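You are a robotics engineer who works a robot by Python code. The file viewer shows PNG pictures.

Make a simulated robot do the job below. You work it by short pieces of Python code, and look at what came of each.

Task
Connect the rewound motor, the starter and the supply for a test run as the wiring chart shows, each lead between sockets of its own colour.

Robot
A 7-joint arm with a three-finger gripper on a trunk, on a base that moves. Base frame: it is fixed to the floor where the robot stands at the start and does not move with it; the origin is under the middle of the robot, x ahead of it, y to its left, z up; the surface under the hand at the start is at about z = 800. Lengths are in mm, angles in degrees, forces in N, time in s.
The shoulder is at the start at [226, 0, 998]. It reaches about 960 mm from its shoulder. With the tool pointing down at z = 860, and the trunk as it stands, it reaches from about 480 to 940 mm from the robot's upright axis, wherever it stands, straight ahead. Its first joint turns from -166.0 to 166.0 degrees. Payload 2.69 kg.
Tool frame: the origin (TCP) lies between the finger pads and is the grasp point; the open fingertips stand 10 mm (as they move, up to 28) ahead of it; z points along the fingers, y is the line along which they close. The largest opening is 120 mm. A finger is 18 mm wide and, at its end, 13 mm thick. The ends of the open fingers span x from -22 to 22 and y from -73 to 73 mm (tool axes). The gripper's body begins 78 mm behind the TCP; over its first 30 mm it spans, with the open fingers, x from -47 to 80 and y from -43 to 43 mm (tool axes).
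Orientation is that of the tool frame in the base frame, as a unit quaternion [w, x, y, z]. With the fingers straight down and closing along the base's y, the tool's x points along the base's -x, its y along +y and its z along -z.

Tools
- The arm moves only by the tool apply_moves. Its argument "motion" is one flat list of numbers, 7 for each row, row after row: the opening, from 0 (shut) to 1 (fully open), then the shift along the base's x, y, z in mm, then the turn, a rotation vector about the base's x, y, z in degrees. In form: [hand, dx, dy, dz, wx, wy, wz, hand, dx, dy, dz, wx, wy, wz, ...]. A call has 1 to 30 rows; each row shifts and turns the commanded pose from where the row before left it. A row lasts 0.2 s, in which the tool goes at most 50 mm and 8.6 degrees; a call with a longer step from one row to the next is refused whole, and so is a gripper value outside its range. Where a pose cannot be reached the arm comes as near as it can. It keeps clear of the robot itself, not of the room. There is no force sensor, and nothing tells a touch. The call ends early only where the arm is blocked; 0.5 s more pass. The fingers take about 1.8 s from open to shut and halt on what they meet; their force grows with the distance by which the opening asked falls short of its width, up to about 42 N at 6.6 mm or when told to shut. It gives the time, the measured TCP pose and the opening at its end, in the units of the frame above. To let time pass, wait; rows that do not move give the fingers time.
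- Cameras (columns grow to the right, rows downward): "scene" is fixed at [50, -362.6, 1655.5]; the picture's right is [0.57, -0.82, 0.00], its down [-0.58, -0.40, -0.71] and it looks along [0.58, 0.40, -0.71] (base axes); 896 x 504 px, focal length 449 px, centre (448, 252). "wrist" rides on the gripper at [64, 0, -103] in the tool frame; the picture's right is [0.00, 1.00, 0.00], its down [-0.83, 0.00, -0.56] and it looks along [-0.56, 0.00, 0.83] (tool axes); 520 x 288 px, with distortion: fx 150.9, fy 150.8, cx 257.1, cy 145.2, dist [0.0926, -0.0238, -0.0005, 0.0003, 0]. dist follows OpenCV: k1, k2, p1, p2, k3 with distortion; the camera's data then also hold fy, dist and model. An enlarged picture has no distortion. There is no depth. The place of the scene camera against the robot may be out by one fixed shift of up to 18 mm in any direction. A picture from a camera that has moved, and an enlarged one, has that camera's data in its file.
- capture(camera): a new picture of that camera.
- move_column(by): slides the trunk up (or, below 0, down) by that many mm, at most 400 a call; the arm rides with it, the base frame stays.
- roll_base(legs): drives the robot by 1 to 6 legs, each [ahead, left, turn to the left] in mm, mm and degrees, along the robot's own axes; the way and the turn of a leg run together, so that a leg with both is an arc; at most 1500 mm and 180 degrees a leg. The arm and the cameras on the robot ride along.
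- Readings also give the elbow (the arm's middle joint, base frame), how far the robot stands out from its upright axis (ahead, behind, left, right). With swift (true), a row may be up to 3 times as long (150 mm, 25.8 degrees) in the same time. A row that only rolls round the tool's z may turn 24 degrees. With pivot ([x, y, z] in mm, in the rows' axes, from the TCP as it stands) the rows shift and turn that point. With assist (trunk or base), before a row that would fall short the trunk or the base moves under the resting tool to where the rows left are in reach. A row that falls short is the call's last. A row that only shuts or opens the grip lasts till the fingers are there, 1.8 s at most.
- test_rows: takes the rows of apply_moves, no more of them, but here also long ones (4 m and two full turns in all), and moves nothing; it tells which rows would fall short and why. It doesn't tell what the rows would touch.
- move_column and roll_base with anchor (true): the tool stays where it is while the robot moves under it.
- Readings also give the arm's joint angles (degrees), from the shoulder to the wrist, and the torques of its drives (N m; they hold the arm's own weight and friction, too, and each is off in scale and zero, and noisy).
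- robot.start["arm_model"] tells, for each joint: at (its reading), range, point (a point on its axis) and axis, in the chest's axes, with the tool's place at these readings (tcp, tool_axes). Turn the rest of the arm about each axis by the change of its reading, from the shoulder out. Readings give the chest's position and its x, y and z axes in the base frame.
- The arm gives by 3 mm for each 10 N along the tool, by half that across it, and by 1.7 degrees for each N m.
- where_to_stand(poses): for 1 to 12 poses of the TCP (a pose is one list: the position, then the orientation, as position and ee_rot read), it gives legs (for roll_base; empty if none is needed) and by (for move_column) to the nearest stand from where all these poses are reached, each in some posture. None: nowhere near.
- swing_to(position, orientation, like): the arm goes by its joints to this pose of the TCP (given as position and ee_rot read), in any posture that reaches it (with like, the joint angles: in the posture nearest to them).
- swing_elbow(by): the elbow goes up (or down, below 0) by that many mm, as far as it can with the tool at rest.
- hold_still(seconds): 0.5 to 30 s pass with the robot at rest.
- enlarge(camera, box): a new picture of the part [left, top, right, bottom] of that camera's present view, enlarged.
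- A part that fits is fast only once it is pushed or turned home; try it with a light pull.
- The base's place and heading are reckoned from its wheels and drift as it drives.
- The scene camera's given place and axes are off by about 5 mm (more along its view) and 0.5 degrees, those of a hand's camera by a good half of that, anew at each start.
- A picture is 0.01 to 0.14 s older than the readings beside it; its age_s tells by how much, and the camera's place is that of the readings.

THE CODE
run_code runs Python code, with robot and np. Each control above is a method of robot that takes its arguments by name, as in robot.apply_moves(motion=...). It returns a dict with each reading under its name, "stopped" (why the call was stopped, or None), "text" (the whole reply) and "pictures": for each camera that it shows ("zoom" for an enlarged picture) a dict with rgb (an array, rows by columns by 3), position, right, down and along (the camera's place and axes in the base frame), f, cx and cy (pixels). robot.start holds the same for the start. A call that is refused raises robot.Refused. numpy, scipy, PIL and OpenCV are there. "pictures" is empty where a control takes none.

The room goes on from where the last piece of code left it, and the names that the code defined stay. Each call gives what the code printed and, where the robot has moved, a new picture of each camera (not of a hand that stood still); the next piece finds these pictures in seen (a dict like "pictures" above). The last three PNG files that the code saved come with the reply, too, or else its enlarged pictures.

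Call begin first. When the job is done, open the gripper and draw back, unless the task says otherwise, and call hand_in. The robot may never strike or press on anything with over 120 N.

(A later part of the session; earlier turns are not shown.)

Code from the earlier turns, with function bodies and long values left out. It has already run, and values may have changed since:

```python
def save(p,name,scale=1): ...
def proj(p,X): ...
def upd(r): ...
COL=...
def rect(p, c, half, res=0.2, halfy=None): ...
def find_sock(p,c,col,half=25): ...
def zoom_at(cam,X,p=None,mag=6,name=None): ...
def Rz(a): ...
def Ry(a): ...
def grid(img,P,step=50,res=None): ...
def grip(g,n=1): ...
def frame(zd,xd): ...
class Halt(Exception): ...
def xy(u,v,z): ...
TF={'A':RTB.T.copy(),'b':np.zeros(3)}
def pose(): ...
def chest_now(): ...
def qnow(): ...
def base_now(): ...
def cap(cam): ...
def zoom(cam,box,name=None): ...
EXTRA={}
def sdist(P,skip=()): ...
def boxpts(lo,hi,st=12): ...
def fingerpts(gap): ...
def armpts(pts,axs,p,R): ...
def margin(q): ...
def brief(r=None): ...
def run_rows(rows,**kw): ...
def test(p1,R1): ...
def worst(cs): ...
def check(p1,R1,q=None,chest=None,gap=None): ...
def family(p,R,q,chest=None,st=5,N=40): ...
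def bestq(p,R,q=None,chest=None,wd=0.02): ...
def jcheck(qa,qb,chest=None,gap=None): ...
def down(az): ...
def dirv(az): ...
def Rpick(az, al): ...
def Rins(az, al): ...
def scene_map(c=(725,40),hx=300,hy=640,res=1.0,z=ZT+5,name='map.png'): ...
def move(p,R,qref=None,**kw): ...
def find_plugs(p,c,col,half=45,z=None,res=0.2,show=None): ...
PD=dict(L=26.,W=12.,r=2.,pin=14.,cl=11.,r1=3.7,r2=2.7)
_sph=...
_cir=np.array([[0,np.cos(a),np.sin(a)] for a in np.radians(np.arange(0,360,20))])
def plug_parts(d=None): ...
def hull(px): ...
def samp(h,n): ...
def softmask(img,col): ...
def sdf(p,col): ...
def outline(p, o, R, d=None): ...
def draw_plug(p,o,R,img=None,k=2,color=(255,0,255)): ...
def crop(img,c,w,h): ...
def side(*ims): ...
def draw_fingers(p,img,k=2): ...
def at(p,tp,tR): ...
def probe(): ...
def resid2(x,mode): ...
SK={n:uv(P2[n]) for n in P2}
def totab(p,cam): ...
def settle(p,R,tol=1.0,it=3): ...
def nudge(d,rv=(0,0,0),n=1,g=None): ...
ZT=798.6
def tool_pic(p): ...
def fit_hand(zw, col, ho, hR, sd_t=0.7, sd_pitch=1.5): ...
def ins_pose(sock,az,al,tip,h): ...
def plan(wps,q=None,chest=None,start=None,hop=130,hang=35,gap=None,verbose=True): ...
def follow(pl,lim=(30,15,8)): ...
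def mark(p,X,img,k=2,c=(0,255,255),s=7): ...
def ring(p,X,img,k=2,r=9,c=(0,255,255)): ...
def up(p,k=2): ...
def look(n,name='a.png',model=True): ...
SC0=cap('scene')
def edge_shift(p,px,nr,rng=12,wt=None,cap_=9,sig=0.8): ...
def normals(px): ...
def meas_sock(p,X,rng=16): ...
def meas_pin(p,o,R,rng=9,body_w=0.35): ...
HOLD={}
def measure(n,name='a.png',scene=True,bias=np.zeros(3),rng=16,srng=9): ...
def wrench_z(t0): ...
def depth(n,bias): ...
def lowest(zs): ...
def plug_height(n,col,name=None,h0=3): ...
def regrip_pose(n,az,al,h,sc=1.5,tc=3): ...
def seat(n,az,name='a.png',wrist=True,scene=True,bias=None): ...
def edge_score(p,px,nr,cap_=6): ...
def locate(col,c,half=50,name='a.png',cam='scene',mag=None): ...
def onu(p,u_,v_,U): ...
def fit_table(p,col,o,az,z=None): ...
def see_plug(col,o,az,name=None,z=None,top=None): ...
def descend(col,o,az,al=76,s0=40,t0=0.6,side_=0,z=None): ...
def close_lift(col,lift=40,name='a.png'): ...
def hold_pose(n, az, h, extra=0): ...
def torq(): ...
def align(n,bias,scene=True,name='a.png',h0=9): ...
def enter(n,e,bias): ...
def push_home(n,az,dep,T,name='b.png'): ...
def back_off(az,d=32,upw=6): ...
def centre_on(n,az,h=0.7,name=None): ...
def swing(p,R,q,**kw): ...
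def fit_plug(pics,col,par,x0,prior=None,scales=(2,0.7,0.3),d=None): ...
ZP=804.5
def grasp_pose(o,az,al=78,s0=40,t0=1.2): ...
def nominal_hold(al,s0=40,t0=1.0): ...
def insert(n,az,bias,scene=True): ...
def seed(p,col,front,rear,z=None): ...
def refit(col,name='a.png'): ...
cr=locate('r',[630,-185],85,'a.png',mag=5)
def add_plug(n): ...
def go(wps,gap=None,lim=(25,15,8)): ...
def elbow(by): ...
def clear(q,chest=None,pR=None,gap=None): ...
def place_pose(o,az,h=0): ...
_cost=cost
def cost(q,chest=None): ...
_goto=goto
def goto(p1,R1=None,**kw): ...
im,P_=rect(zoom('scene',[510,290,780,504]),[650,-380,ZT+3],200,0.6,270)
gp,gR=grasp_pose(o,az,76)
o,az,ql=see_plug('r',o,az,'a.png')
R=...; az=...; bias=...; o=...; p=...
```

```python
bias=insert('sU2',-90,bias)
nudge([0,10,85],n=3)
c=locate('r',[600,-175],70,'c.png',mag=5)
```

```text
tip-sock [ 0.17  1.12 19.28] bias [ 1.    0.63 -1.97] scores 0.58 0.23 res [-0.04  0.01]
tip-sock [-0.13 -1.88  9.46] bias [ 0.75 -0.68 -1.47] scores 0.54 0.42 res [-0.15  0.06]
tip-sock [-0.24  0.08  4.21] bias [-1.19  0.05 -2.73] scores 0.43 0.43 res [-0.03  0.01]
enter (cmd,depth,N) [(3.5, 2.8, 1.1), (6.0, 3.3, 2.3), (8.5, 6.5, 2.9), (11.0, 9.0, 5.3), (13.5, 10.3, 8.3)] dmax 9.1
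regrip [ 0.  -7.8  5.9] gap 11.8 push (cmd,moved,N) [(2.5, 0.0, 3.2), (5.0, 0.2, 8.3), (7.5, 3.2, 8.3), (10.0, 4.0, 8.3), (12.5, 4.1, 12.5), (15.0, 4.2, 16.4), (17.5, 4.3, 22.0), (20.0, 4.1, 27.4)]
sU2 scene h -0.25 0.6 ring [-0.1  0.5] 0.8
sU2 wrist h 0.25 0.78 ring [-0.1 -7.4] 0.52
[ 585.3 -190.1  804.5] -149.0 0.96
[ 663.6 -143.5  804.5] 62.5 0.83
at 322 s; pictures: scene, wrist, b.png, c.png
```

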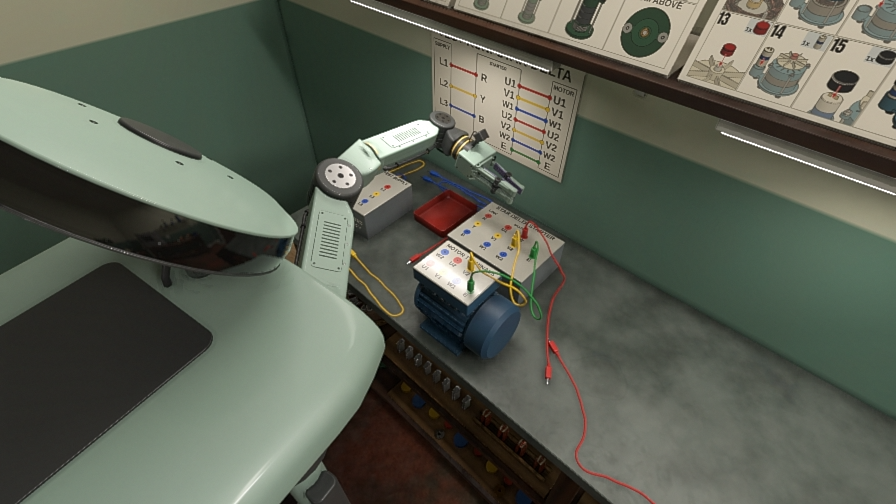

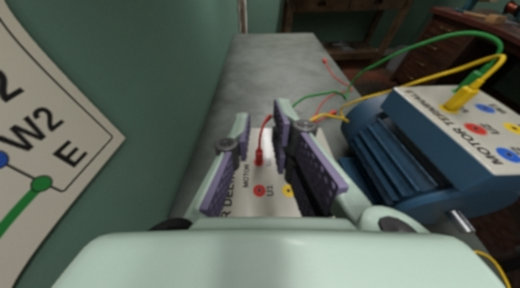

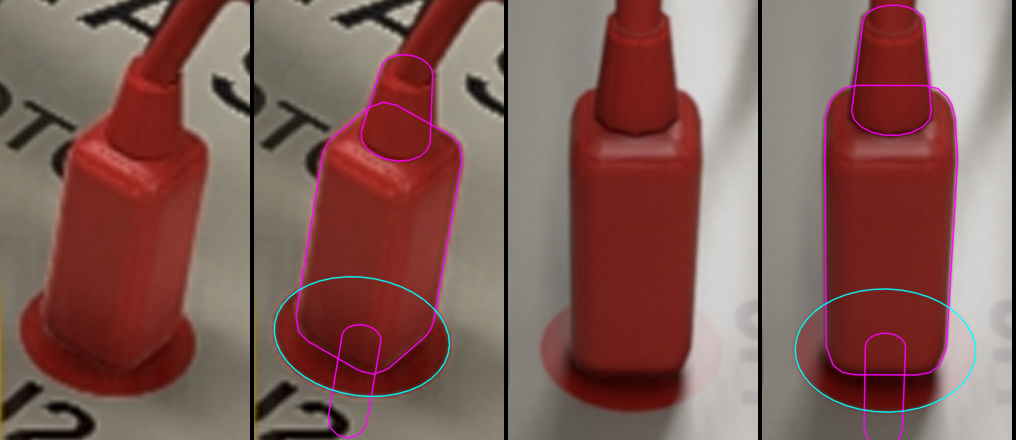

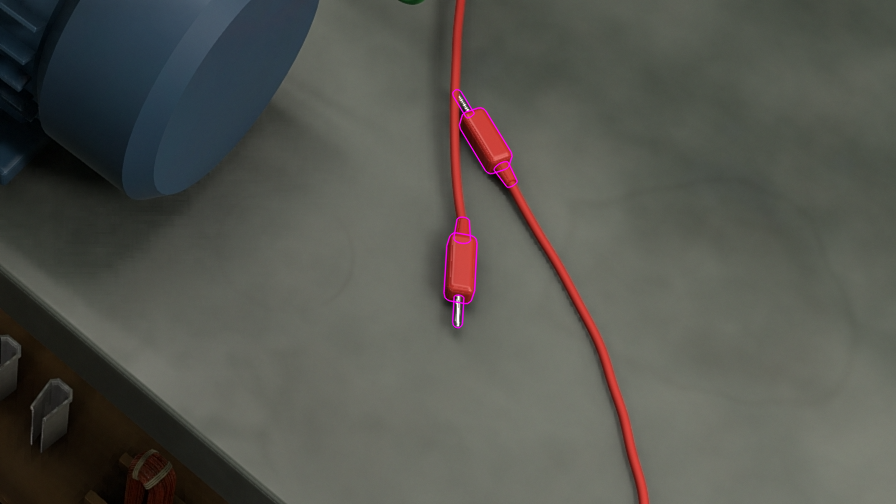

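```python
o,az,_=c[0];az=az%360;gp,gR=grasp_pose(o,az,76);grip(26/120)
go([([770,70,1060],Rins(-90,60)),([720,-110,1070],Rins(-90,35)),([650,-220,980],Rpick(130,80)),(gp+[0,-20,90],gR),(gp-gR[:,2]*45,gR)])
o,az,ql=see_plug('r',o,az,'a.png')
if ql>0.8:
    o,az=descend('r',o,az,s0=39);close_lift('r',name='b.png')
```

```text
clear [(10.2, 'shelf'), (39.4, 'motor'), (35.0, 'psV2')] hops 9
CLEARANCE [ 720. -110. 1070.] [(10.2, 'shelf', 15), (86.2, 'shelf'), (76.8, 'arch')]
Traceback (most recent call last):
  File "code71", line 2, in <module>
    go([([770,70,1060],Rins(-90,60)),([720,-110,1070],Rins(-90,35)),([650,-220,980],Rpick(130,80)),(gp+[0,-20,90],gR),(gp-gR[:,2]*45,gR)])
    ~~^^^^^^^^^^^^^^^^^^^^^^^^^^^^^^^^^^^^^^^^^^^^^^^^^^^^^^^^^^^^^^^^^^^^^^^^^^^^^^^^^^^^^^^^^^^^^^^^^^^^^^^^^^^^^^^^^^^^^^^^^^^^^^^^^^^^
  File "code63", line 8, in go
    print('clear',[(float(a[0]),a[1]) for a in worst([x[3] for x in pl])],'hops',len(pl));follow(pl,lim)
                                                                                          ~~~~~~^^^^^^^^
  File "code32", line 22, in follow
    if any(w[k][0]<lim[k] for k in range(3)): print('CLEARANCE',p,w);raise Halt('clearance')
                                                                     ^^^^^^^^^^^^^^^^^^^^^^^
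Halt: clearance
at 323 s; pictures: scene, wrist
```

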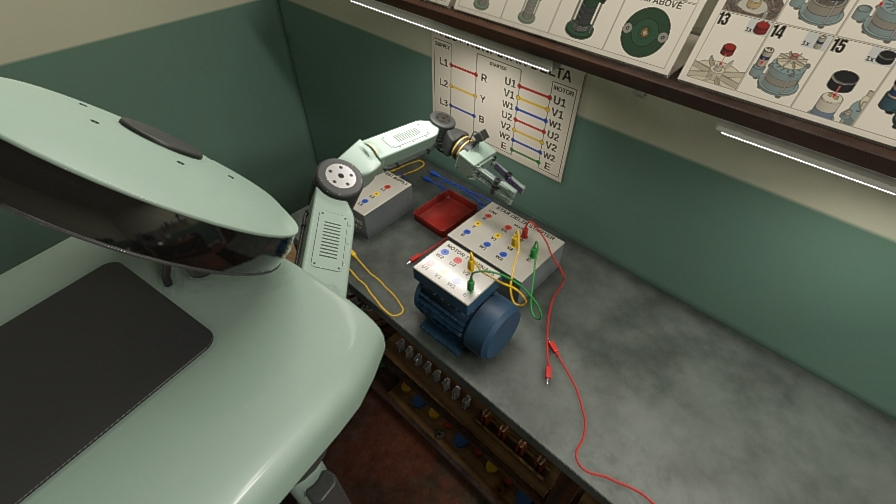

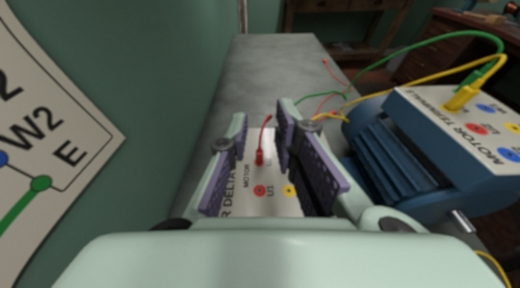

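```python
W1=([760,70,1055],Rins(-90,60));W2=([730,-120,1045],Rins(-90,45))
go([W1,W2,([650,-230,975],Rpick(130,80)),(gp+[0,-20,90],gR),(gp-gR[:,2]*45,gR)])
o,az,ql=see_plug('r',o,az,'a.png')
if ql>0.8:
    o,az=descend('r',o,az,s0=39);close_lift('r',name='b.png')
```

```text
clear [(39.4, 'arch'), (39.4, 'motor'), (37.1, 'psV2')] hops 9
t 333.5 p [ 617.4 -172.3  875.7] z [-0.2  -0.13 -0.97] x [ 0.83  0.5  -0.24] gap 25.8 J [-25, 108, 92, 108, 59, 79, -102] elb 1144
plug [ 586.2 -191.5  804.5] 210.9 roll -2 q 1.0
elbow [540.1, 102.2, 1174.0] [-24. 114.  97. 108.  55.  74. -99.] None
plug [ 584.5 -191.4  804.5] 211.3 roll 0 q 0.99
elbow [546.5, 94.5, 1175.0] [-22. 114. 102. 109.  55.  70. -99.] None
CLEARANCE [(13.9, 'arch', 13), (41.0, 'motor'), (1.2, 'table')] [ -21.9   113.64  102.95  110.77   56.67   67.32 -100.32]
Traceback (most recent call last):
  File "code72", line 5, in <module>
    o,az=descend('r',o,az,s0=39);close_lift('r',name='b.png')
         ~~~~~~~^^^^^^^^^^^^^^^^
  File "code44", line 6, in descend
    gp,gR=grasp_pose(o,az,al,s0,t0);goto(gp+off,gR,step=5,quiet=True)
                                    ~~~~^^^^^^^^^^^^^^^^^^^^^^^^^^^^^
  File "code68", line 6, in goto
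    return _goto(p1,R1,**kw)
Halt: clearance
at 336 s; pictures: scene, wrist, a.png
```

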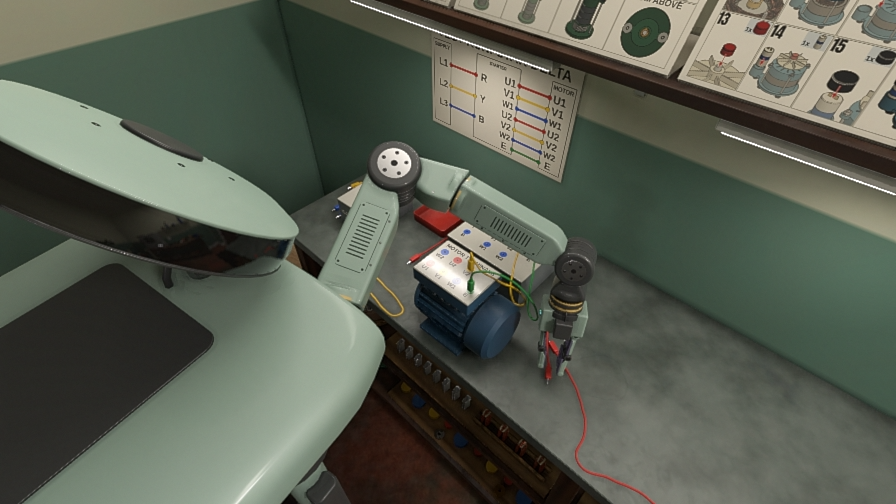

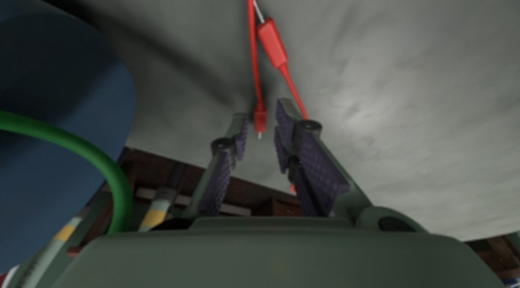

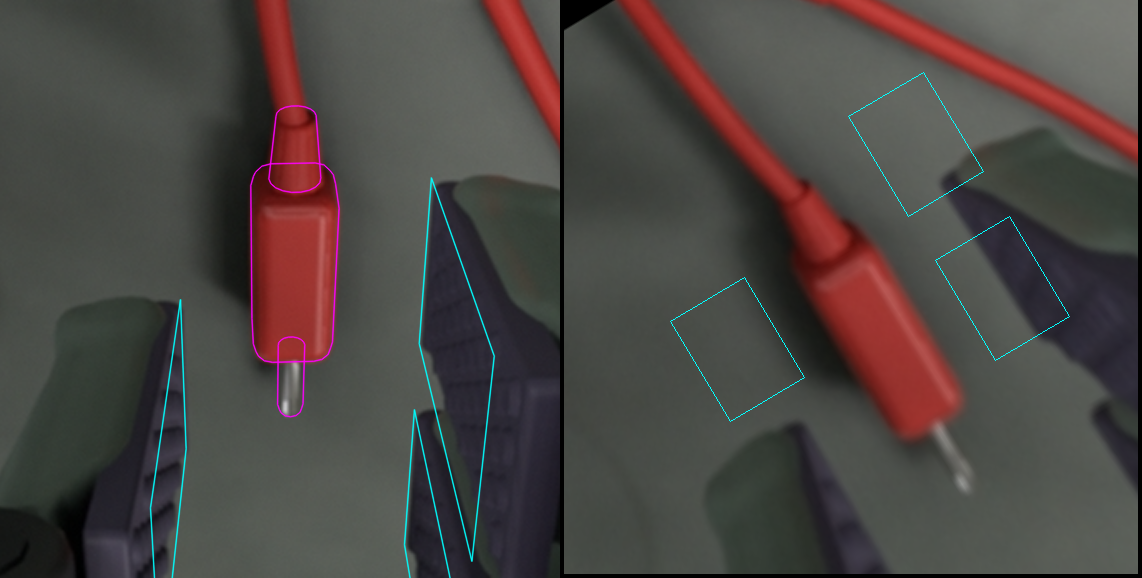

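```python
EXTRA['arch']=([535,-30,973],[602,45,1042])
o,az=descend('r',np.array([584.5,-191.4,ZP]),211.3,s0=39);close_lift('r',lift=15,name=None)
nudge([-5,-45,25],n=4)
p,R=hold_pose('mU2',-90,22,0.7);tp,tR=pose()
go([([620,-230,930],Rpick(170,80)),([690,-190,1000],Rins(-90,10)),([720,-90,1050],Rins(-90,42)),([690,80,1075],Rins(-90,68)),(p+[20,5,30],R),(p,R)])
refit('r',None)
e,bias=measure('mU2','b.png',bias=np.array([0.3,1.8,-1]),rng=22,srng=12)
```

```text
plug [ 584.8 -191.5  804.5] 211.5 roll 1 q 0.96
CLEARANCE [(17.2, 'arch', 12), (40.4, 'motor'), (1.2, 'table')] [ -22.02  112.97  102.27  110.54   57.23   68.08 -100.85]
Traceback (most recent call last):
  File "code73", line 2, in <module>
    o,az=descend('r',np.array([584.5,-191.4,ZP]),211.3,s0=39);close_lift('r',lift=15,name=None)
         ~~~~~~~^^^^^^^^^^^^^^^^^^^^^^^^^^^^^^^^^^^^^^^^^^^^^
  File "code44", line 6, in descend
    gp,gR=grasp_pose(o,az,al,s0,t0);goto(gp+off,gR,step=5,quiet=True)
                                    ~~~~^^^^^^^^^^^^^^^^^^^^^^^^^^^^^
  File "code68", line 6, in goto
    return _goto(p1,R1,**kw)
Halt: clearance
at 336 s; pictures: scene, wrist, 866_zoom.png
```

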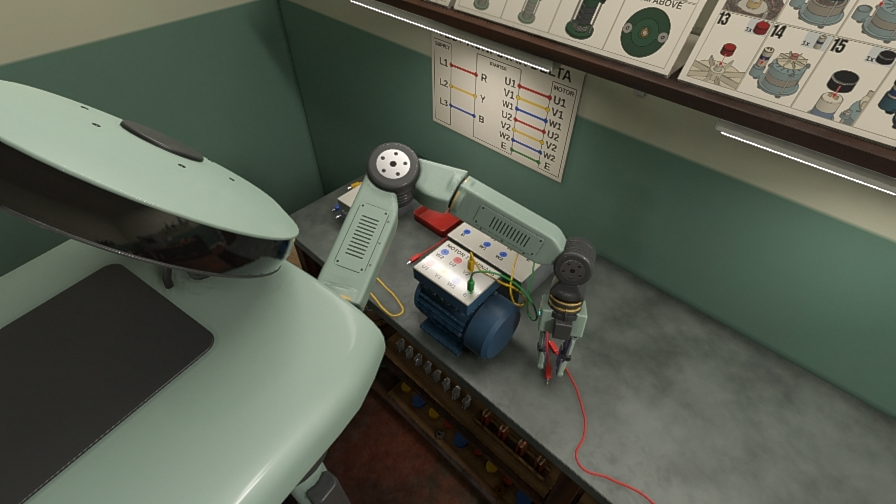

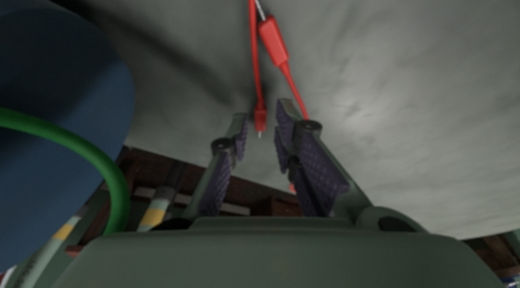

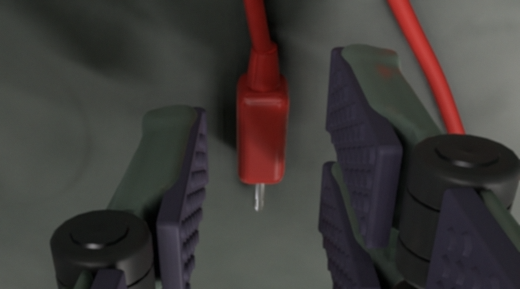

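```python
EXTRA['arch']=([535,-30,973],[602,45,1028])
def add_plug(n):
    X=SK[n];EXTRA['p'+n]=([X[0]-7,X[1]-7,X[2]],[X[0]+7,X[1]+7,X[2]+55])
for n in ['sE','mE','sV2','mV2','sU2']: add_plug(n)
o,az=descend('r',np.array([584.5,-191.4,ZP]),211.3,s0=39);close_lift('r',lift=15,name=None)
nudge([-5,-45,25],n=4)
p,R=hold_pose('mU2',-90,22,0.7);tp,tR=pose()
go([([620,-230,930],Rpick(170,80)),([690,-190,1000],Rins(-90,10)),([720,-90,1050],Rins(-90,42)),([690,80,1075],Rins(-90,68)),(p+[20,5,30],R),(p,R)])
refit('r',None)
e,bias=measure('mU2','b.png',bias=np.array([0.3,1.8,-1]),rng=22,srng=12)
```

```text
plug [ 584.6 -191.7  804.5] 211.2 roll 1 q 0.97
plug [ 584.7 -190.4  804.5] 211.2 roll -1 q 1.0
left [ 0.1  0.8 -1. ]
hold [-17.2  -0.1  32.3] dx [ 0.1 -0.1  0.1 -1.2  0.2 -0.6] q 0.96 pin [ 0.5  -0.11] 0.27 alpha 75.8 yaw -0.6
gap 12.0 12.0
clear [(42.1, 'shelf'), (75.1, 'mterm'), (23.2, 'arch')] hops 10
posture differs [-83. 106.  88. 105.  -1.  76.  89.] [-81.  94.  79. 105.  11.  77.  77.]
t 355.6 p [ 589.8   94.9 1034.2] z [ 0.   -0.97 -0.26] x [-0.   -0.26  0.97] gap 12.0 J [-86, 101, 88, 110, 4, 74, 88] elb 1100
hold [-17.2   0.6  32.1] dx [-0.1 -0.1  0.1 -0.1  0.1 -0.3] q 0.78 pin [0.68 0.16] 0.48 alpha 75.9 yaw -0.3
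tip-sock [-0.11  1.04 19.09] bias [-0.22  2.26 -3.  ] scores 0.7 0.44 res [-0.3   0.12]
at 356 s; pictures: scene, wrist, b.png
```

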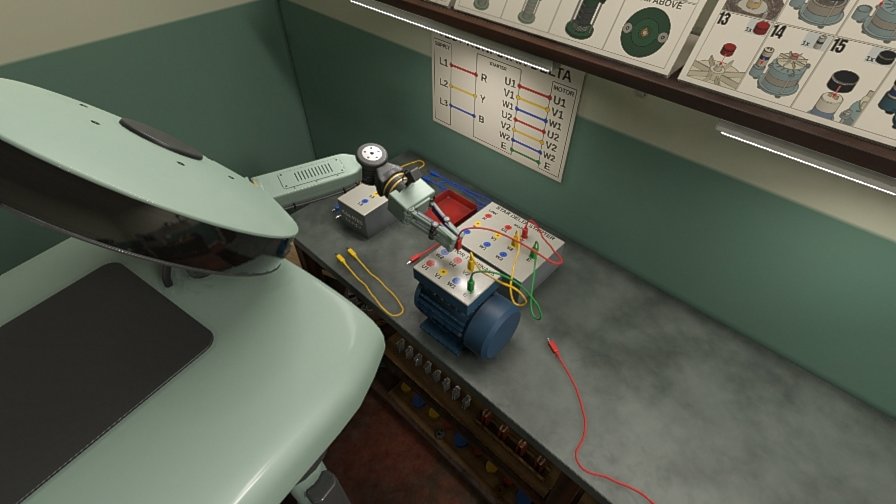

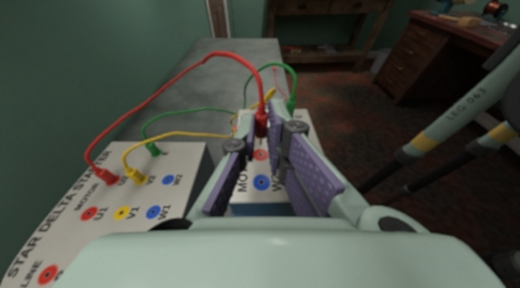

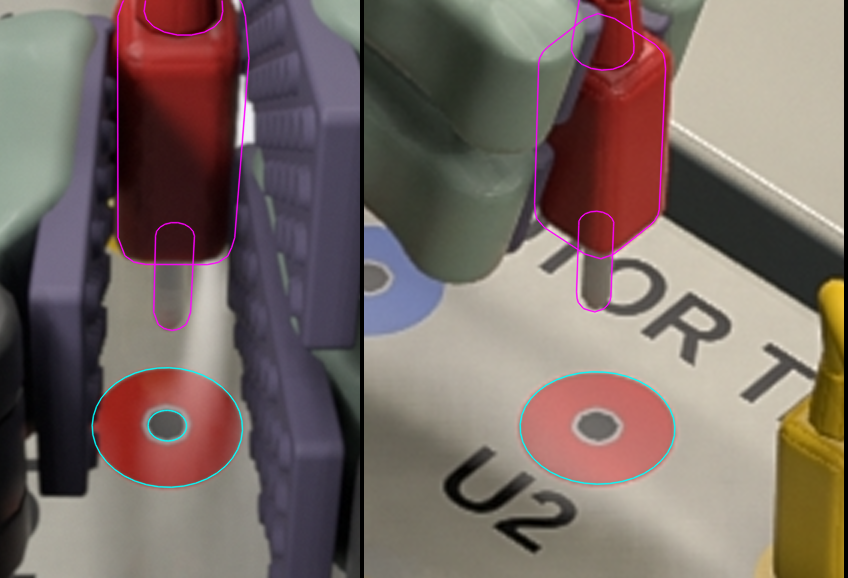

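```python
def plug_parts(d=None):
    d=d or PD;h=d['W']/2-d['r']
    body=np.vstack([np.array([x,y,z])+_sph*d['r'] for x in (-d['r'],-d['L']+d['r']) for y in (-h,h) for z in (-h,h)])
    cone=np.vstack([_cir*d['r1']+[-d['L'],0,0],_cir*d['r2']+[-d['L']-d['cl'],0,0]])
    pin=np.vstack([_cir*1.7,_sph*1.7+[d['pin']-1.7,0,0]])
    return body,cone,pin
refit('r','a.png')
if abs(HOLD['o'][1]-0.1)>0.35: HOLD['o'][1]=0.1+np.clip(HOLD['o'][1]-0.1,-0.25,0.25)
bias=insert('mU2',-90,bias)
nudge([0,30,50],n=3)
zoom('scene',[440,205,590,335],'c.png')
```

```text
hold [-17.3   0.4  32.1] dx [-0.  -0.1  0.  -0.5  0.1 -0.3] q 0.81 pin [0.41 0.2 ] 0.44 alpha 75.9 yaw -0.3
tip-sock [ 0.18  1.3  19.29] bias [-0.22  2.51 -2.72] scores 0.7 0.52 res [-0.31  0.16]
tip-sock [ 0.25 -0.27  9.58] bias [ 0.45 -0.18 -2.06] scores 0.54 0.63 res [-0.27  0.11]
tip-sock [-0.31  0.07  5.04] bias [ 0.48  0.26 -3.  ] scores 0.43 0.64 res [-0.41  0.21]
enter (cmd,depth,N) [(3.5, 4.4, 1.9), (6.0, 5.1, 3.1), (8.5, 8.3, 3.1), (11.0, 10.2, 6.0)] dmax 8.9
regrip [ 0.  -7.7  6.1] gap 12.4 push (cmd,moved,N) [(2.5, 0.2, 7.0), (5.0, 0.6, 9.7), (7.5, 5.9, 8.2), (10.0, 6.3, 14.6), (12.5, 6.4, 20.4), (15.0, 4.7, 26.4)]
mU2 scene h 0.25 0.64 ring [-0.2  0.8] 0.75
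mU2 wrist h 0.5 0.63 ring [  7.9 -13.6] 0.66
at 371 s; pictures: scene, wrist, a.png, b.png, c.png
```

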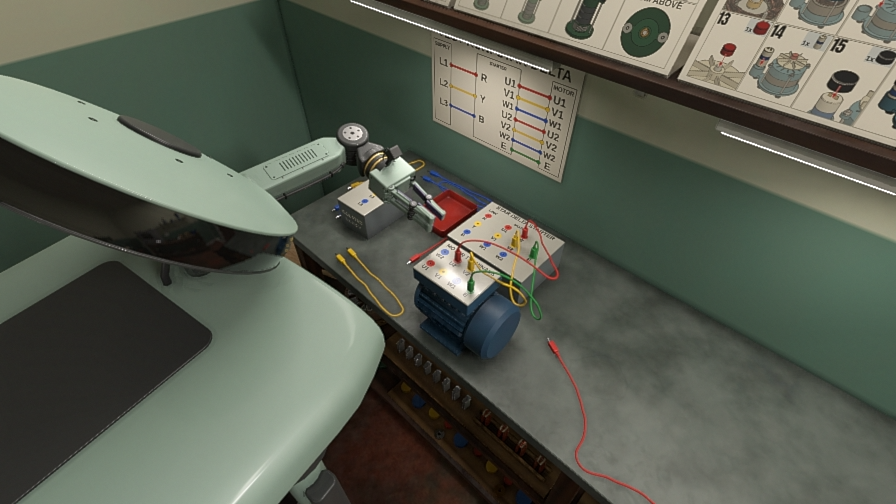

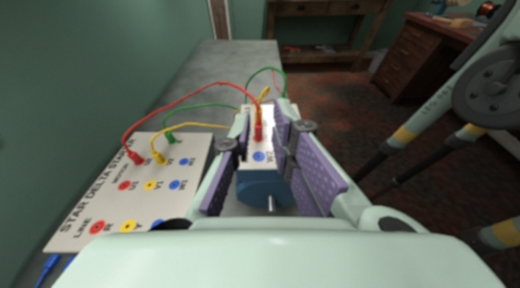

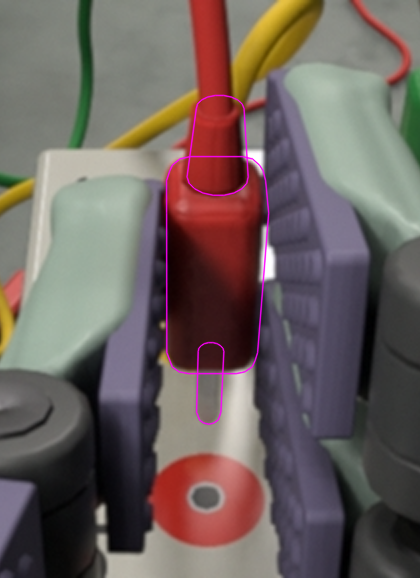

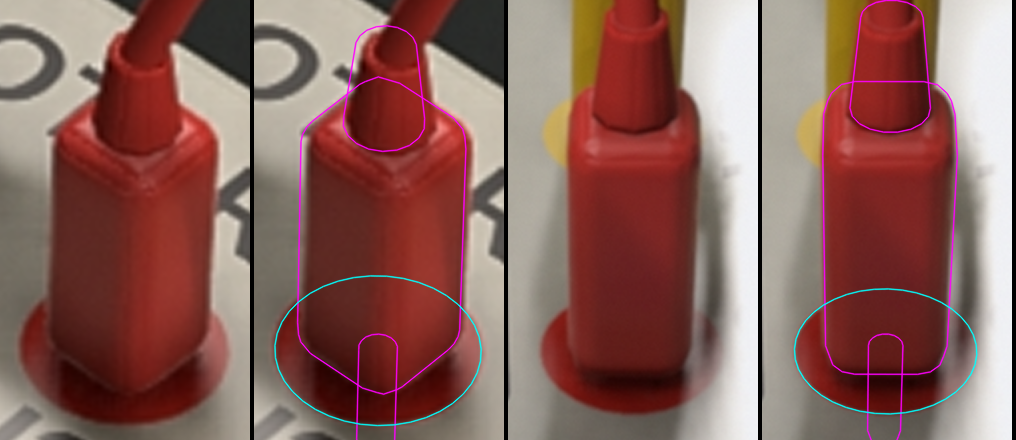

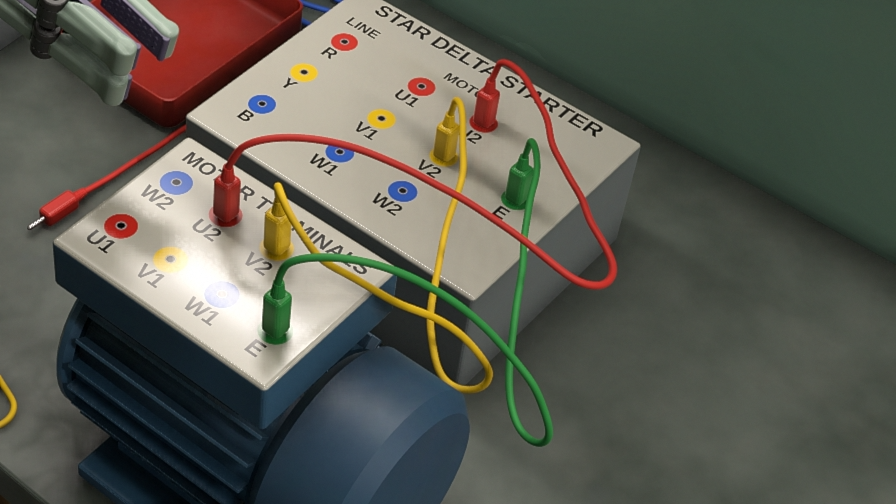

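```python
DONE=['sE','mE','sV2','mV2','sU2','mU2']
def register(apply=True,names=None):
    w=cap('wrist');A=[];B=[]
    for n in (names or SK):
        if n in DONE: continue
        if (SK[n]-w['position'])@w['along']<60: continue
        u,v=proj(w,SK[n])
        if not(25<u<495 and 10<v<212): continue
        z=zoom_at('wrist',SK[n],w,4);b=find_sock(z,SK[n],COL[n],30)
        if b is not None and np.linalg.norm(b[0]-SK[n])<20: A.append(b[0]);B.append(SK[n])
    A=np.array(A);B=np.array(B);print('register',len(A),(B-A)[:,:2].round(1).tolist())
    if apply and len(A)>=1:
        a,b=A.mean(0),B.mean(0);th=0
        if len(A)>=3 and np.ptp(A[:,:2],axis=0).max()>150:
            P,Q=A-a,B-b;th=np.degrees(np.arctan2((P[:,0]*Q[:,1]-P[:,1]*Q[:,0]).sum(),(P[:,:2]*Q[:,:2]).sum()))
        R=Rz(th);TF['A']=R@TF['A'];TF['b']=R@(TF['b']-a)+b;print('shift',(b-a).round(1),'turn',round(th,2))
def roll_to(u,v,h=None,**kw):
    b=base_now();d=Rz(-b[2])@np.array([u-b[0],v-b[1],0])
    r=upd(robot.roll_base(legs=[[float(d[0]),float(d[1]),float(0 if h is None else h-b[2])]],**kw));print('base',base_now().round(1),r['stopped']);brief()
    if r['stopped']: print(r['text']);raise Halt('base')
RV=frame([0,-0.45,-1],[0,-1,0])
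go([([650,230,1060],RV)])
register(apply=False)
roll_to(82,0)
register(apply=False)
```

```text
clear [(51.8, 'shelf'), (123.1, 'shelf'), (56.0, 'mterm')] hops 2
t 373.0 p [ 650.   229.6 1060.1] z [-0.   -0.41 -0.91] x [ 0.   -0.91  0.41] gap 21.2 J [-73, 110, 75, 87, 46, 100, 73] elb 1168
register 9 [[1.1, 0.4], [1.0, 0.5], [1.8, 0.8], [1.7, 0.8], [1.4, 0.9], [1.7, 0.6], [1.7, 0.7], [1.5, 0.7], [1.5, 0.6]]
base [81.1  0.4  8.2] None
t 374.4 p [ 733.8  228.7 1061. ] z [ 0.   -0.41 -0.91] x [-0.   -0.91  0.41] gap 21.2 J [-73, 110, 74, 87, 46, 100, 74] elb 1166
register 8 [[2.8, 2.2], [2.9, 2.3], [2.0, 2.0], [1.5, 2.1], [2.0, 2.2], [2.1, 2.2], [2.2, 2.1], [2.2, 2.3]]
at 374 s; pictures: scene, wrist, 950_zoom.png, 951_zoom.png, 952_zoom.png
```

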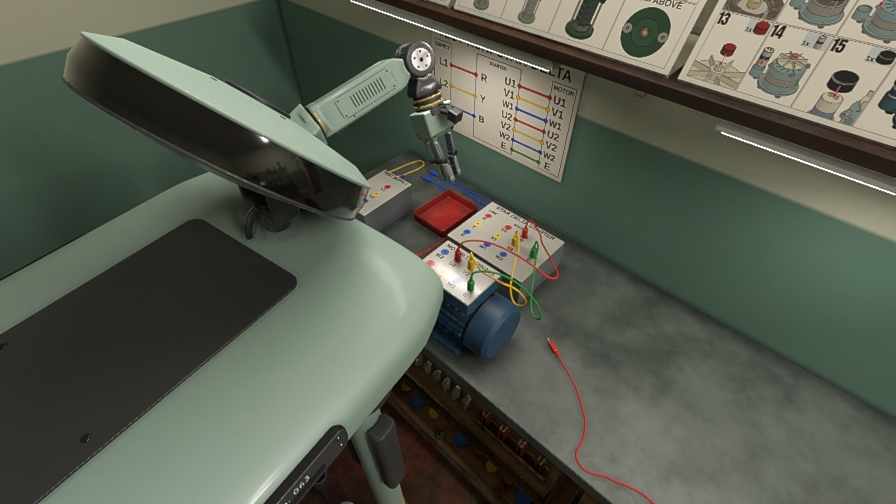

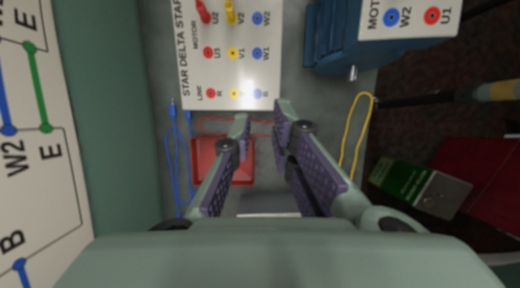

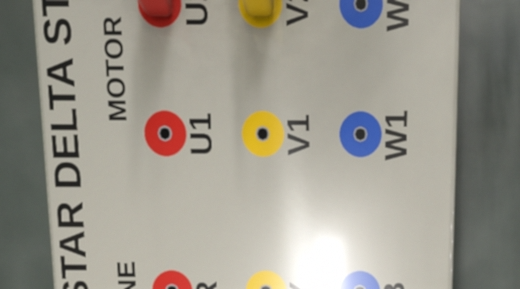

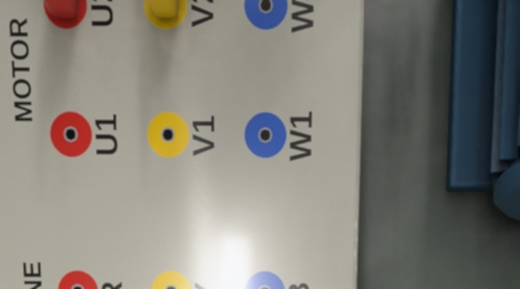

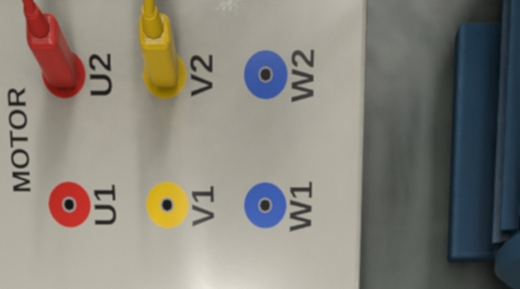

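```python
TF['b']=TF['b']+np.array([0.6,1.5,0])
def roll_to(u,v,h=None,**kw):
    b=base_now();d=Rz(-b[2])@np.array([u-b[0],v-b[1],0]);c0,C0=chest_now();dh=0 if h is None else h-b[2]
    if not kw.get('anchor'):
        w=worst([clear(qnow(),(np.r_[b[:2],0]+np.array([u-b[0],v-b[1],0])*t+Rz(dh*t)@(c0-np.r_[b[:2],0]),Rz(dh*t)@C0)) for t in np.linspace(0,1,12)])
        if min(a[0] for a in w)<30: print(w);raise Halt('clearance')
    r=upd(robot.roll_base(legs=[[float(d[0]),float(d[1]),float(dh)]],**kw));print('base',base_now().round(1),r['stopped']);brief()
    if r['stopped']: print(r['text']);raise Halt('base')
goto([720,240,1010],RV,lim=(-30,5,5))
grip(80/120)
go([([860,330,960],frame([0.45,0,-1],[1,0,0]))])
w=cap('wrist');z1=zoom('wrist',[100,10,420,187]);im,P_=rect(z1,[915,340,ZT+3],70,0.35,190);save(grid(im,P_),'a.png')
```

```text
t 375.3 p [ 720.6  236.9 1008.5] z [ 0.   -0.41 -0.91] x [-0.   -0.91  0.41] gap 21.2 J [-77, 106, 76, 94, 49, 96, 74] elb 1137
clear [(45.8, 'shelf'), (86.8, 'wall'), (82.8, 'starter')] hops 3
t 380.6 p [860.3 331.1 960.6] z [ 0.41  0.   -0.91] x [0.91 0.   0.41] gap 79.9 J [-71, 103, 83, 90, 82, 74, -13] elb 1120
at 381 s; pictures: scene, wrist, a.png
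```

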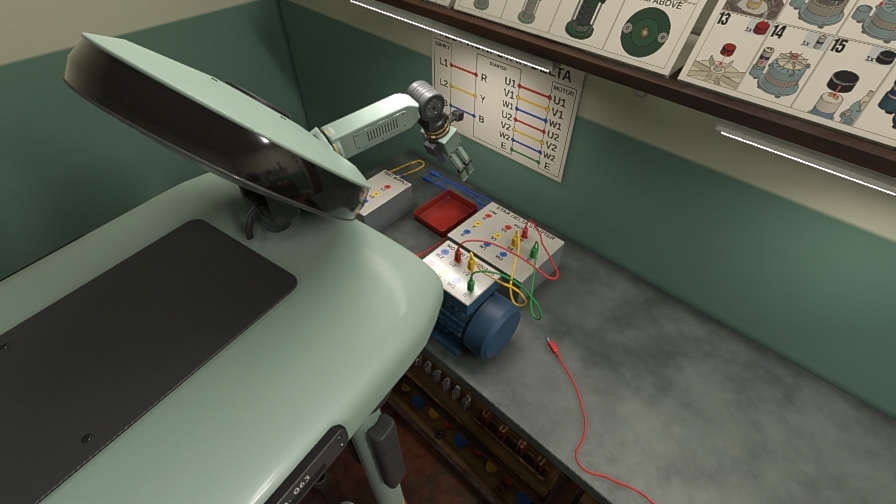

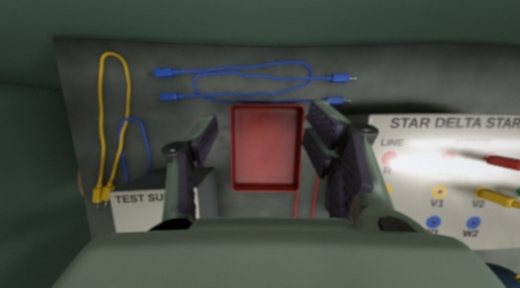

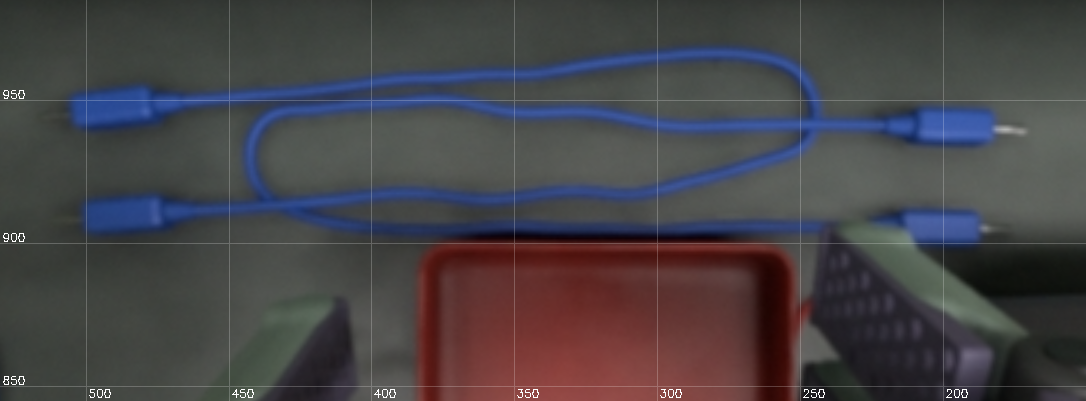

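```python
za=zoom_at('wrist',np.array([941,246,ZT+3]),None,6);zb=zoom_at('wrist',np.array([913,432,ZT+3]),None,6);zc=zoom_at('scene',np.array([913,432,ZT+3]),SC0,6)
def br(im,g=1.7): return np.clip(im.astype(float)*g,0,255).astype(np.uint8)
save(br(side(crop(up(zb,4),proj(zb,[913,432,ZT+3])*4,420,380),crop(up(za,4),proj(za,[941,246,ZT+3])*4,420,380),crop(up(zc,4),proj(zc,[913,432,ZT+3])*4,420,380))),'a.png')
```

```text
at 381 s; pictures: a.png
```

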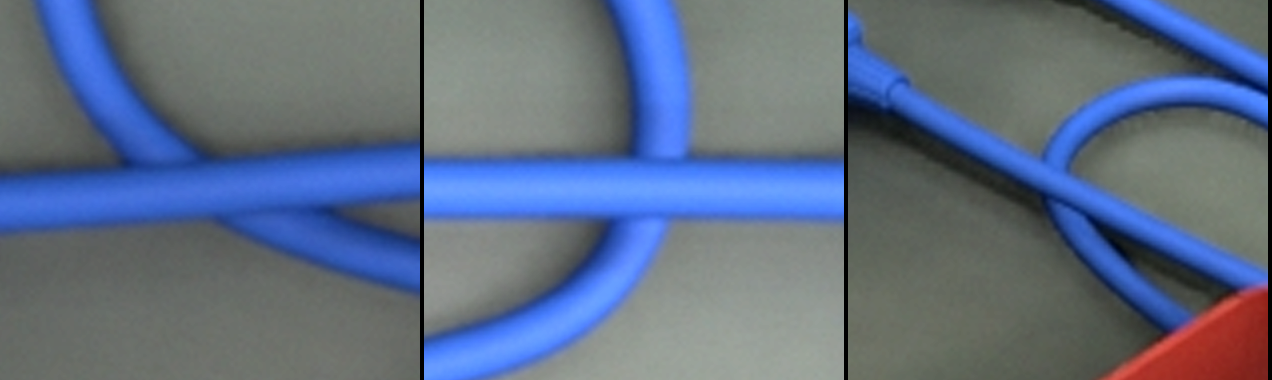

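```python
oC,azC,_=seed(z1,'b',proj(z1,[911,500,ZP]),proj(z1,[911,470,ZP]))
goto([800,300,980],frame([0.45,0,-1],[1,0,0]))
roll_to(82,110)
grip(24/120)
gp,gR=grasp_pose(oC,azC,76)
go([([870,430,940],Rpick(130,80)),(gp-gR[:,2]*45,gR)])
o,az,ql=see_plug('b',oC,azC,'a.png')
```

```text
seed [911. 500. 804.] 90 -> [908.7 496.1 804.5] 93.6 0.84
t 381.5 p [799.8 297.8 979.1] z [ 0.42 -0.   -0.91] x [ 0.91 -0.    0.42] gap 79.9 J [-80, 105, 78, 104, 80, 74, -19] elb 1136
base [ 85.7 113.2   8.1] None
t 383.3 p [802.  402.7 978.1] z [ 0.42 -0.01 -0.91] x [ 0.91 -0.01  0.42] gap 79.9 J [-80, 105, 78, 104, 80, 74, -19] elb 1136
clear [(21.2, 'wall'), (26.2, 'wall'), (36.3, 'wall')] hops 4
CLEARANCE [911.01 459.86 875.95] [(21.2, 'wall', 15), (26.2, 'wall'), (36.3, 'wall')]
Traceback (most recent call last):
  File "code79", line 6, in <module>
    go([([870,430,940],Rpick(130,80)),(gp-gR[:,2]*45,gR)])
    ~~^^^^^^^^^^^^^^^^^^^^^^^^^^^^^^^^^^^^^^^^^^^^^^^^^^^^
  File "code63", line 8, in go
    print('clear',[(float(a[0]),a[1]) for a in worst([x[3] for x in pl])],'hops',len(pl));follow(pl,lim)
                                                                                          ~~~~~~^^^^^^^^
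  File "code32", line 22, in follow
    if any(w[k][0]<lim[k] for k in range(3)): print('CLEARANCE',p,w);raise Halt('clearance')
                                                                     ^^^^^^^^^^^^^^^^^^^^^^^
Halt: clearance
at 385 s; pictures: scene, wrist
```

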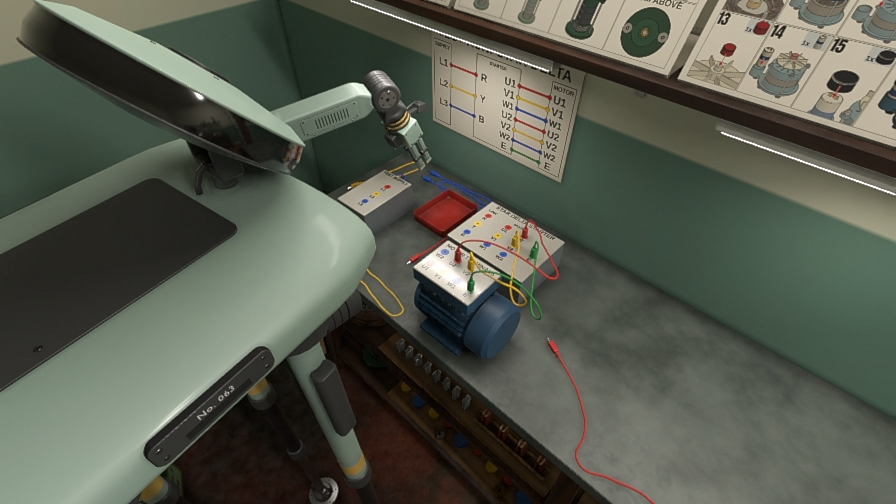

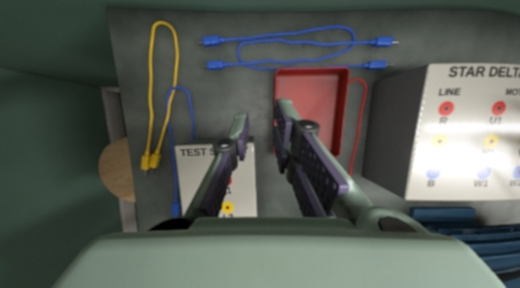

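```python
register()
w=cap('wrist');zz=zoom_at('wrist',np.array([910,480,ZP]),w,4);oC,azC,_=seed(zz,'b',proj(zz,[910,499,ZP]),proj(zz,[910,470,ZP]))
gp,gR=grasp_pose(oC,azC,76)
go([([870,430,940],Rpick(130,80)),(gp-gR[:,2]*45,gR)],lim=(15,15,8))
o,az,ql=see_plug('b',oC,azC,'a.png')
```

```text
register 2 [[-1.4, 2.0], [-2.6, 3.2]]
shift [-2.   2.6 -0. ] turn 0
seed [910. 499. 804.] 90 -> [906.6 493.9 804.5] 94.5 0.97
clear [(21.7, 'wall'), (26.8, 'wall'), (37.4, 'wall')] hops 4
t 389.1 p [908.  458.1 876.7] z [-0.02  0.24 -0.97] x [ 0.07 -0.97 -0.25] gap 23.4 J [-44, 102, 99, 59, 89, 91, 80] elb 1103
plug [905.3 497.3 804.5] 93.7 roll 1 q 0.96
at 389 s; pictures: scene, wrist, a.png
```

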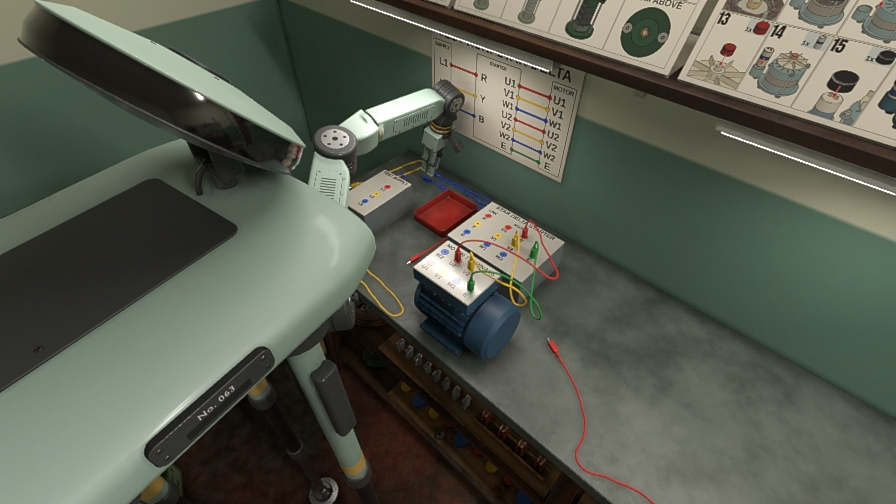

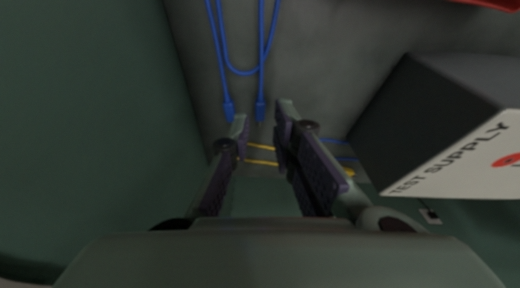

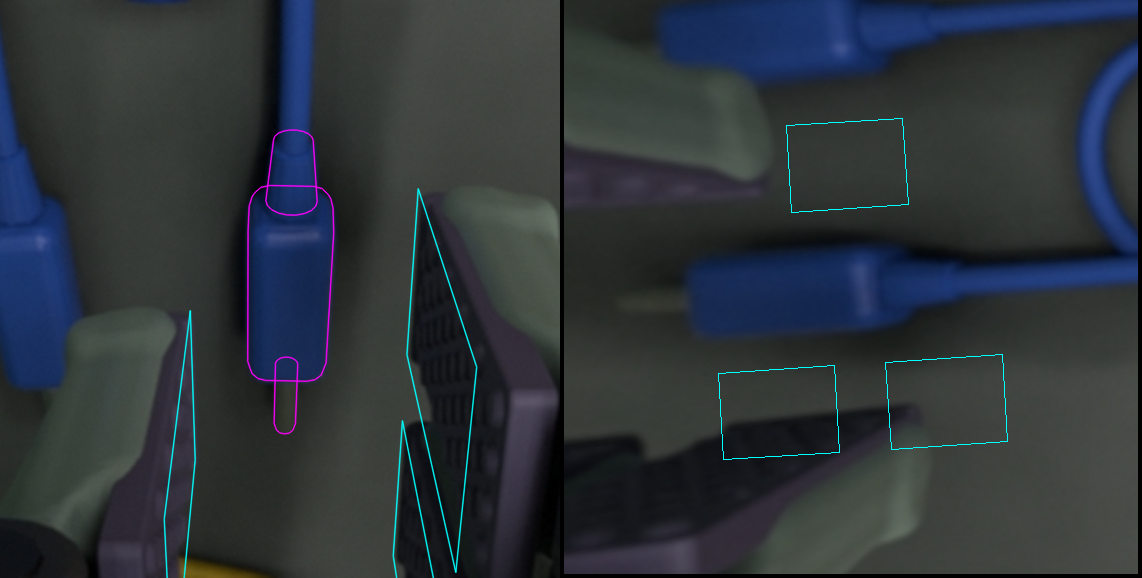

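```python
o,az=descend('b',o,az,s0=39);close_lift('b',name=None)
RL=Ry(-22)@Rpick(90,85)
print(RL[:,2])
go([([915,420,950],RL),([925,280,1010],RL)],lim=(15,15,8))
zoom('scene',[400,130,560,230],'a.png')
go([([930,100,1010],RL)],lim=(15,15,8))
zoom('scene',[400,130,560,230],'b.png')
```

```text
plug [905.6 496.1 804.5] 93.7 roll 1 q 0.99
plug [906.6 496.  804.5] 93.4 roll 0 q 0.94
left [-0.3 -0.8 -0.5]
hold [-18.   -0.8  32.4] dx [ 0.9 -0.8  0.1 -0.1 -0.3  0.6] q 0.64 pin [ 0.96 -0.82] 0.2 alpha 76.3 yaw 0.6
gap 12.0 12.0
[ 0.37  0.09 -0.92]
clear [(34.6, 'wall'), (33.1, 'wall'), (37.2, 'wall')] hops 3
t 397.0 p [ 925.5  278.9 1012.6] z [ 0.37  0.08 -0.92] x [ 0.03 -1.   -0.08] gap 12.0 J [-46, 96, 68, 86, 102, 97, 59] elb 1087
clear [(35.6, 'shelf'), (41.6, 'wall'), (31.5, 'wall')] hops 2
t 399.1 p [ 927.9  100.9 1013.8] z [ 0.37  0.09 -0.92] x [ 0.03 -1.   -0.08] gap 12.0 J [-28, 98, 69, 87, 104, 101, 41] elb 1100
at 399 s; pictures: scene, wrist, a.png, b.png
```

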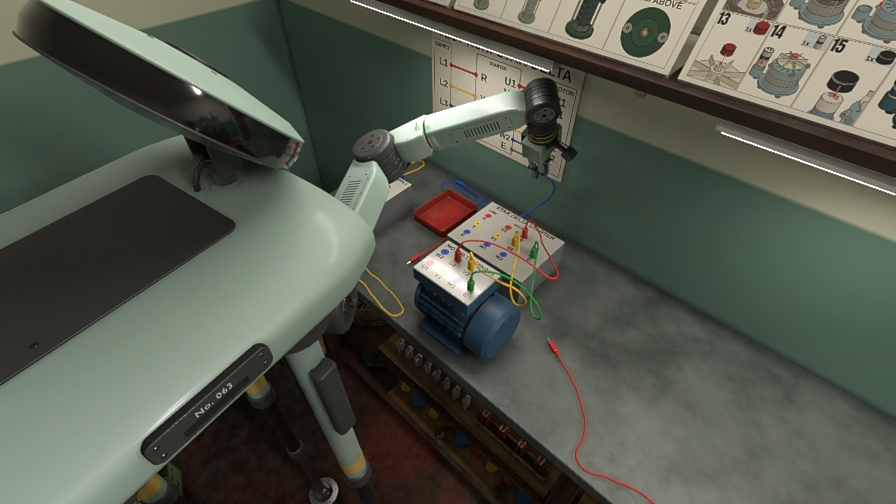

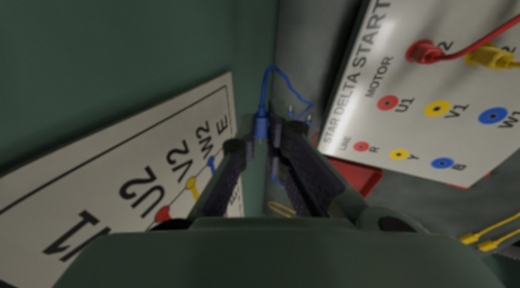

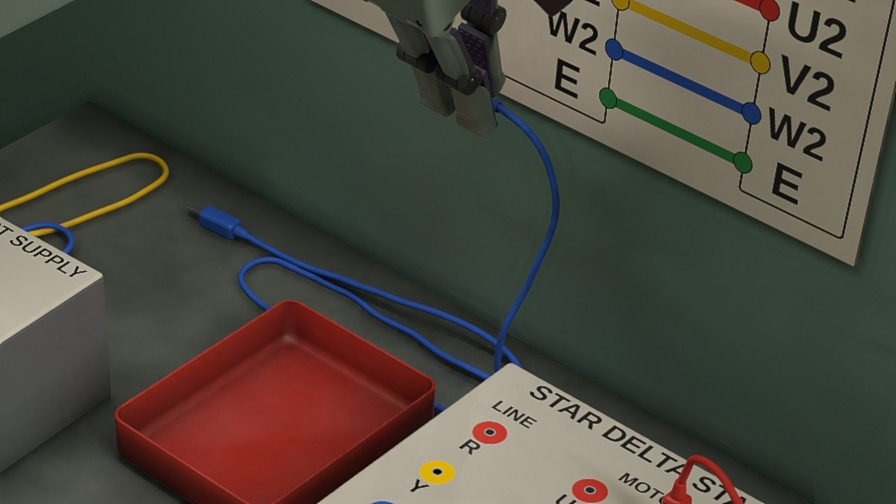

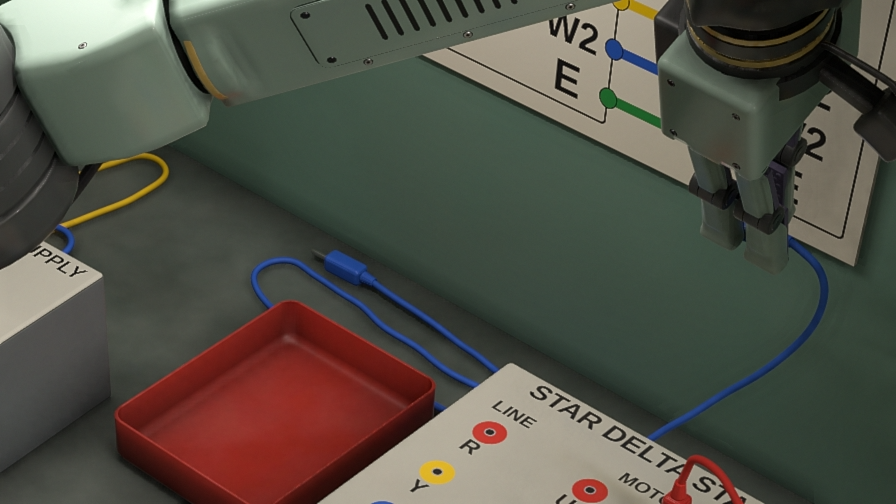

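```python
zoom('wrist',[230,60,350,170],'a.png')
go([([940,-40,975],RL)],lim=(15,15,8))
zoom('scene',[400,150,560,250],'b.png')
go([([935,-170,960],RL)],lim=(15,15,8))
zoom('scene',[400,150,640,300],'c.png')
```

```text
clear [(43.3, 'shelf'), (32.4, 'wall'), (22.2, 'wall')] hops 2
t 401.4 p [939.2 -39.7 978. ] z [ 0.37  0.08 -0.92] x [ 0.03 -1.   -0.08] gap 12.0 J [-12, 107, 87, 78, 95, 89, 31] elb 1147
clear [(57.5, 'bracket'), (32.6, 'wall'), (22.8, 'wall')] hops 2
t 403.8 p [ 933.9 -168.6  963. ] z [ 0.37  0.08 -0.92] x [ 0.03 -1.   -0.08] gap 12.0 J [8, 111, 100, 63, 88, 85, 27] elb 1159
at 404 s; pictures: scene, wrist, a.png, b.png, c.png
```

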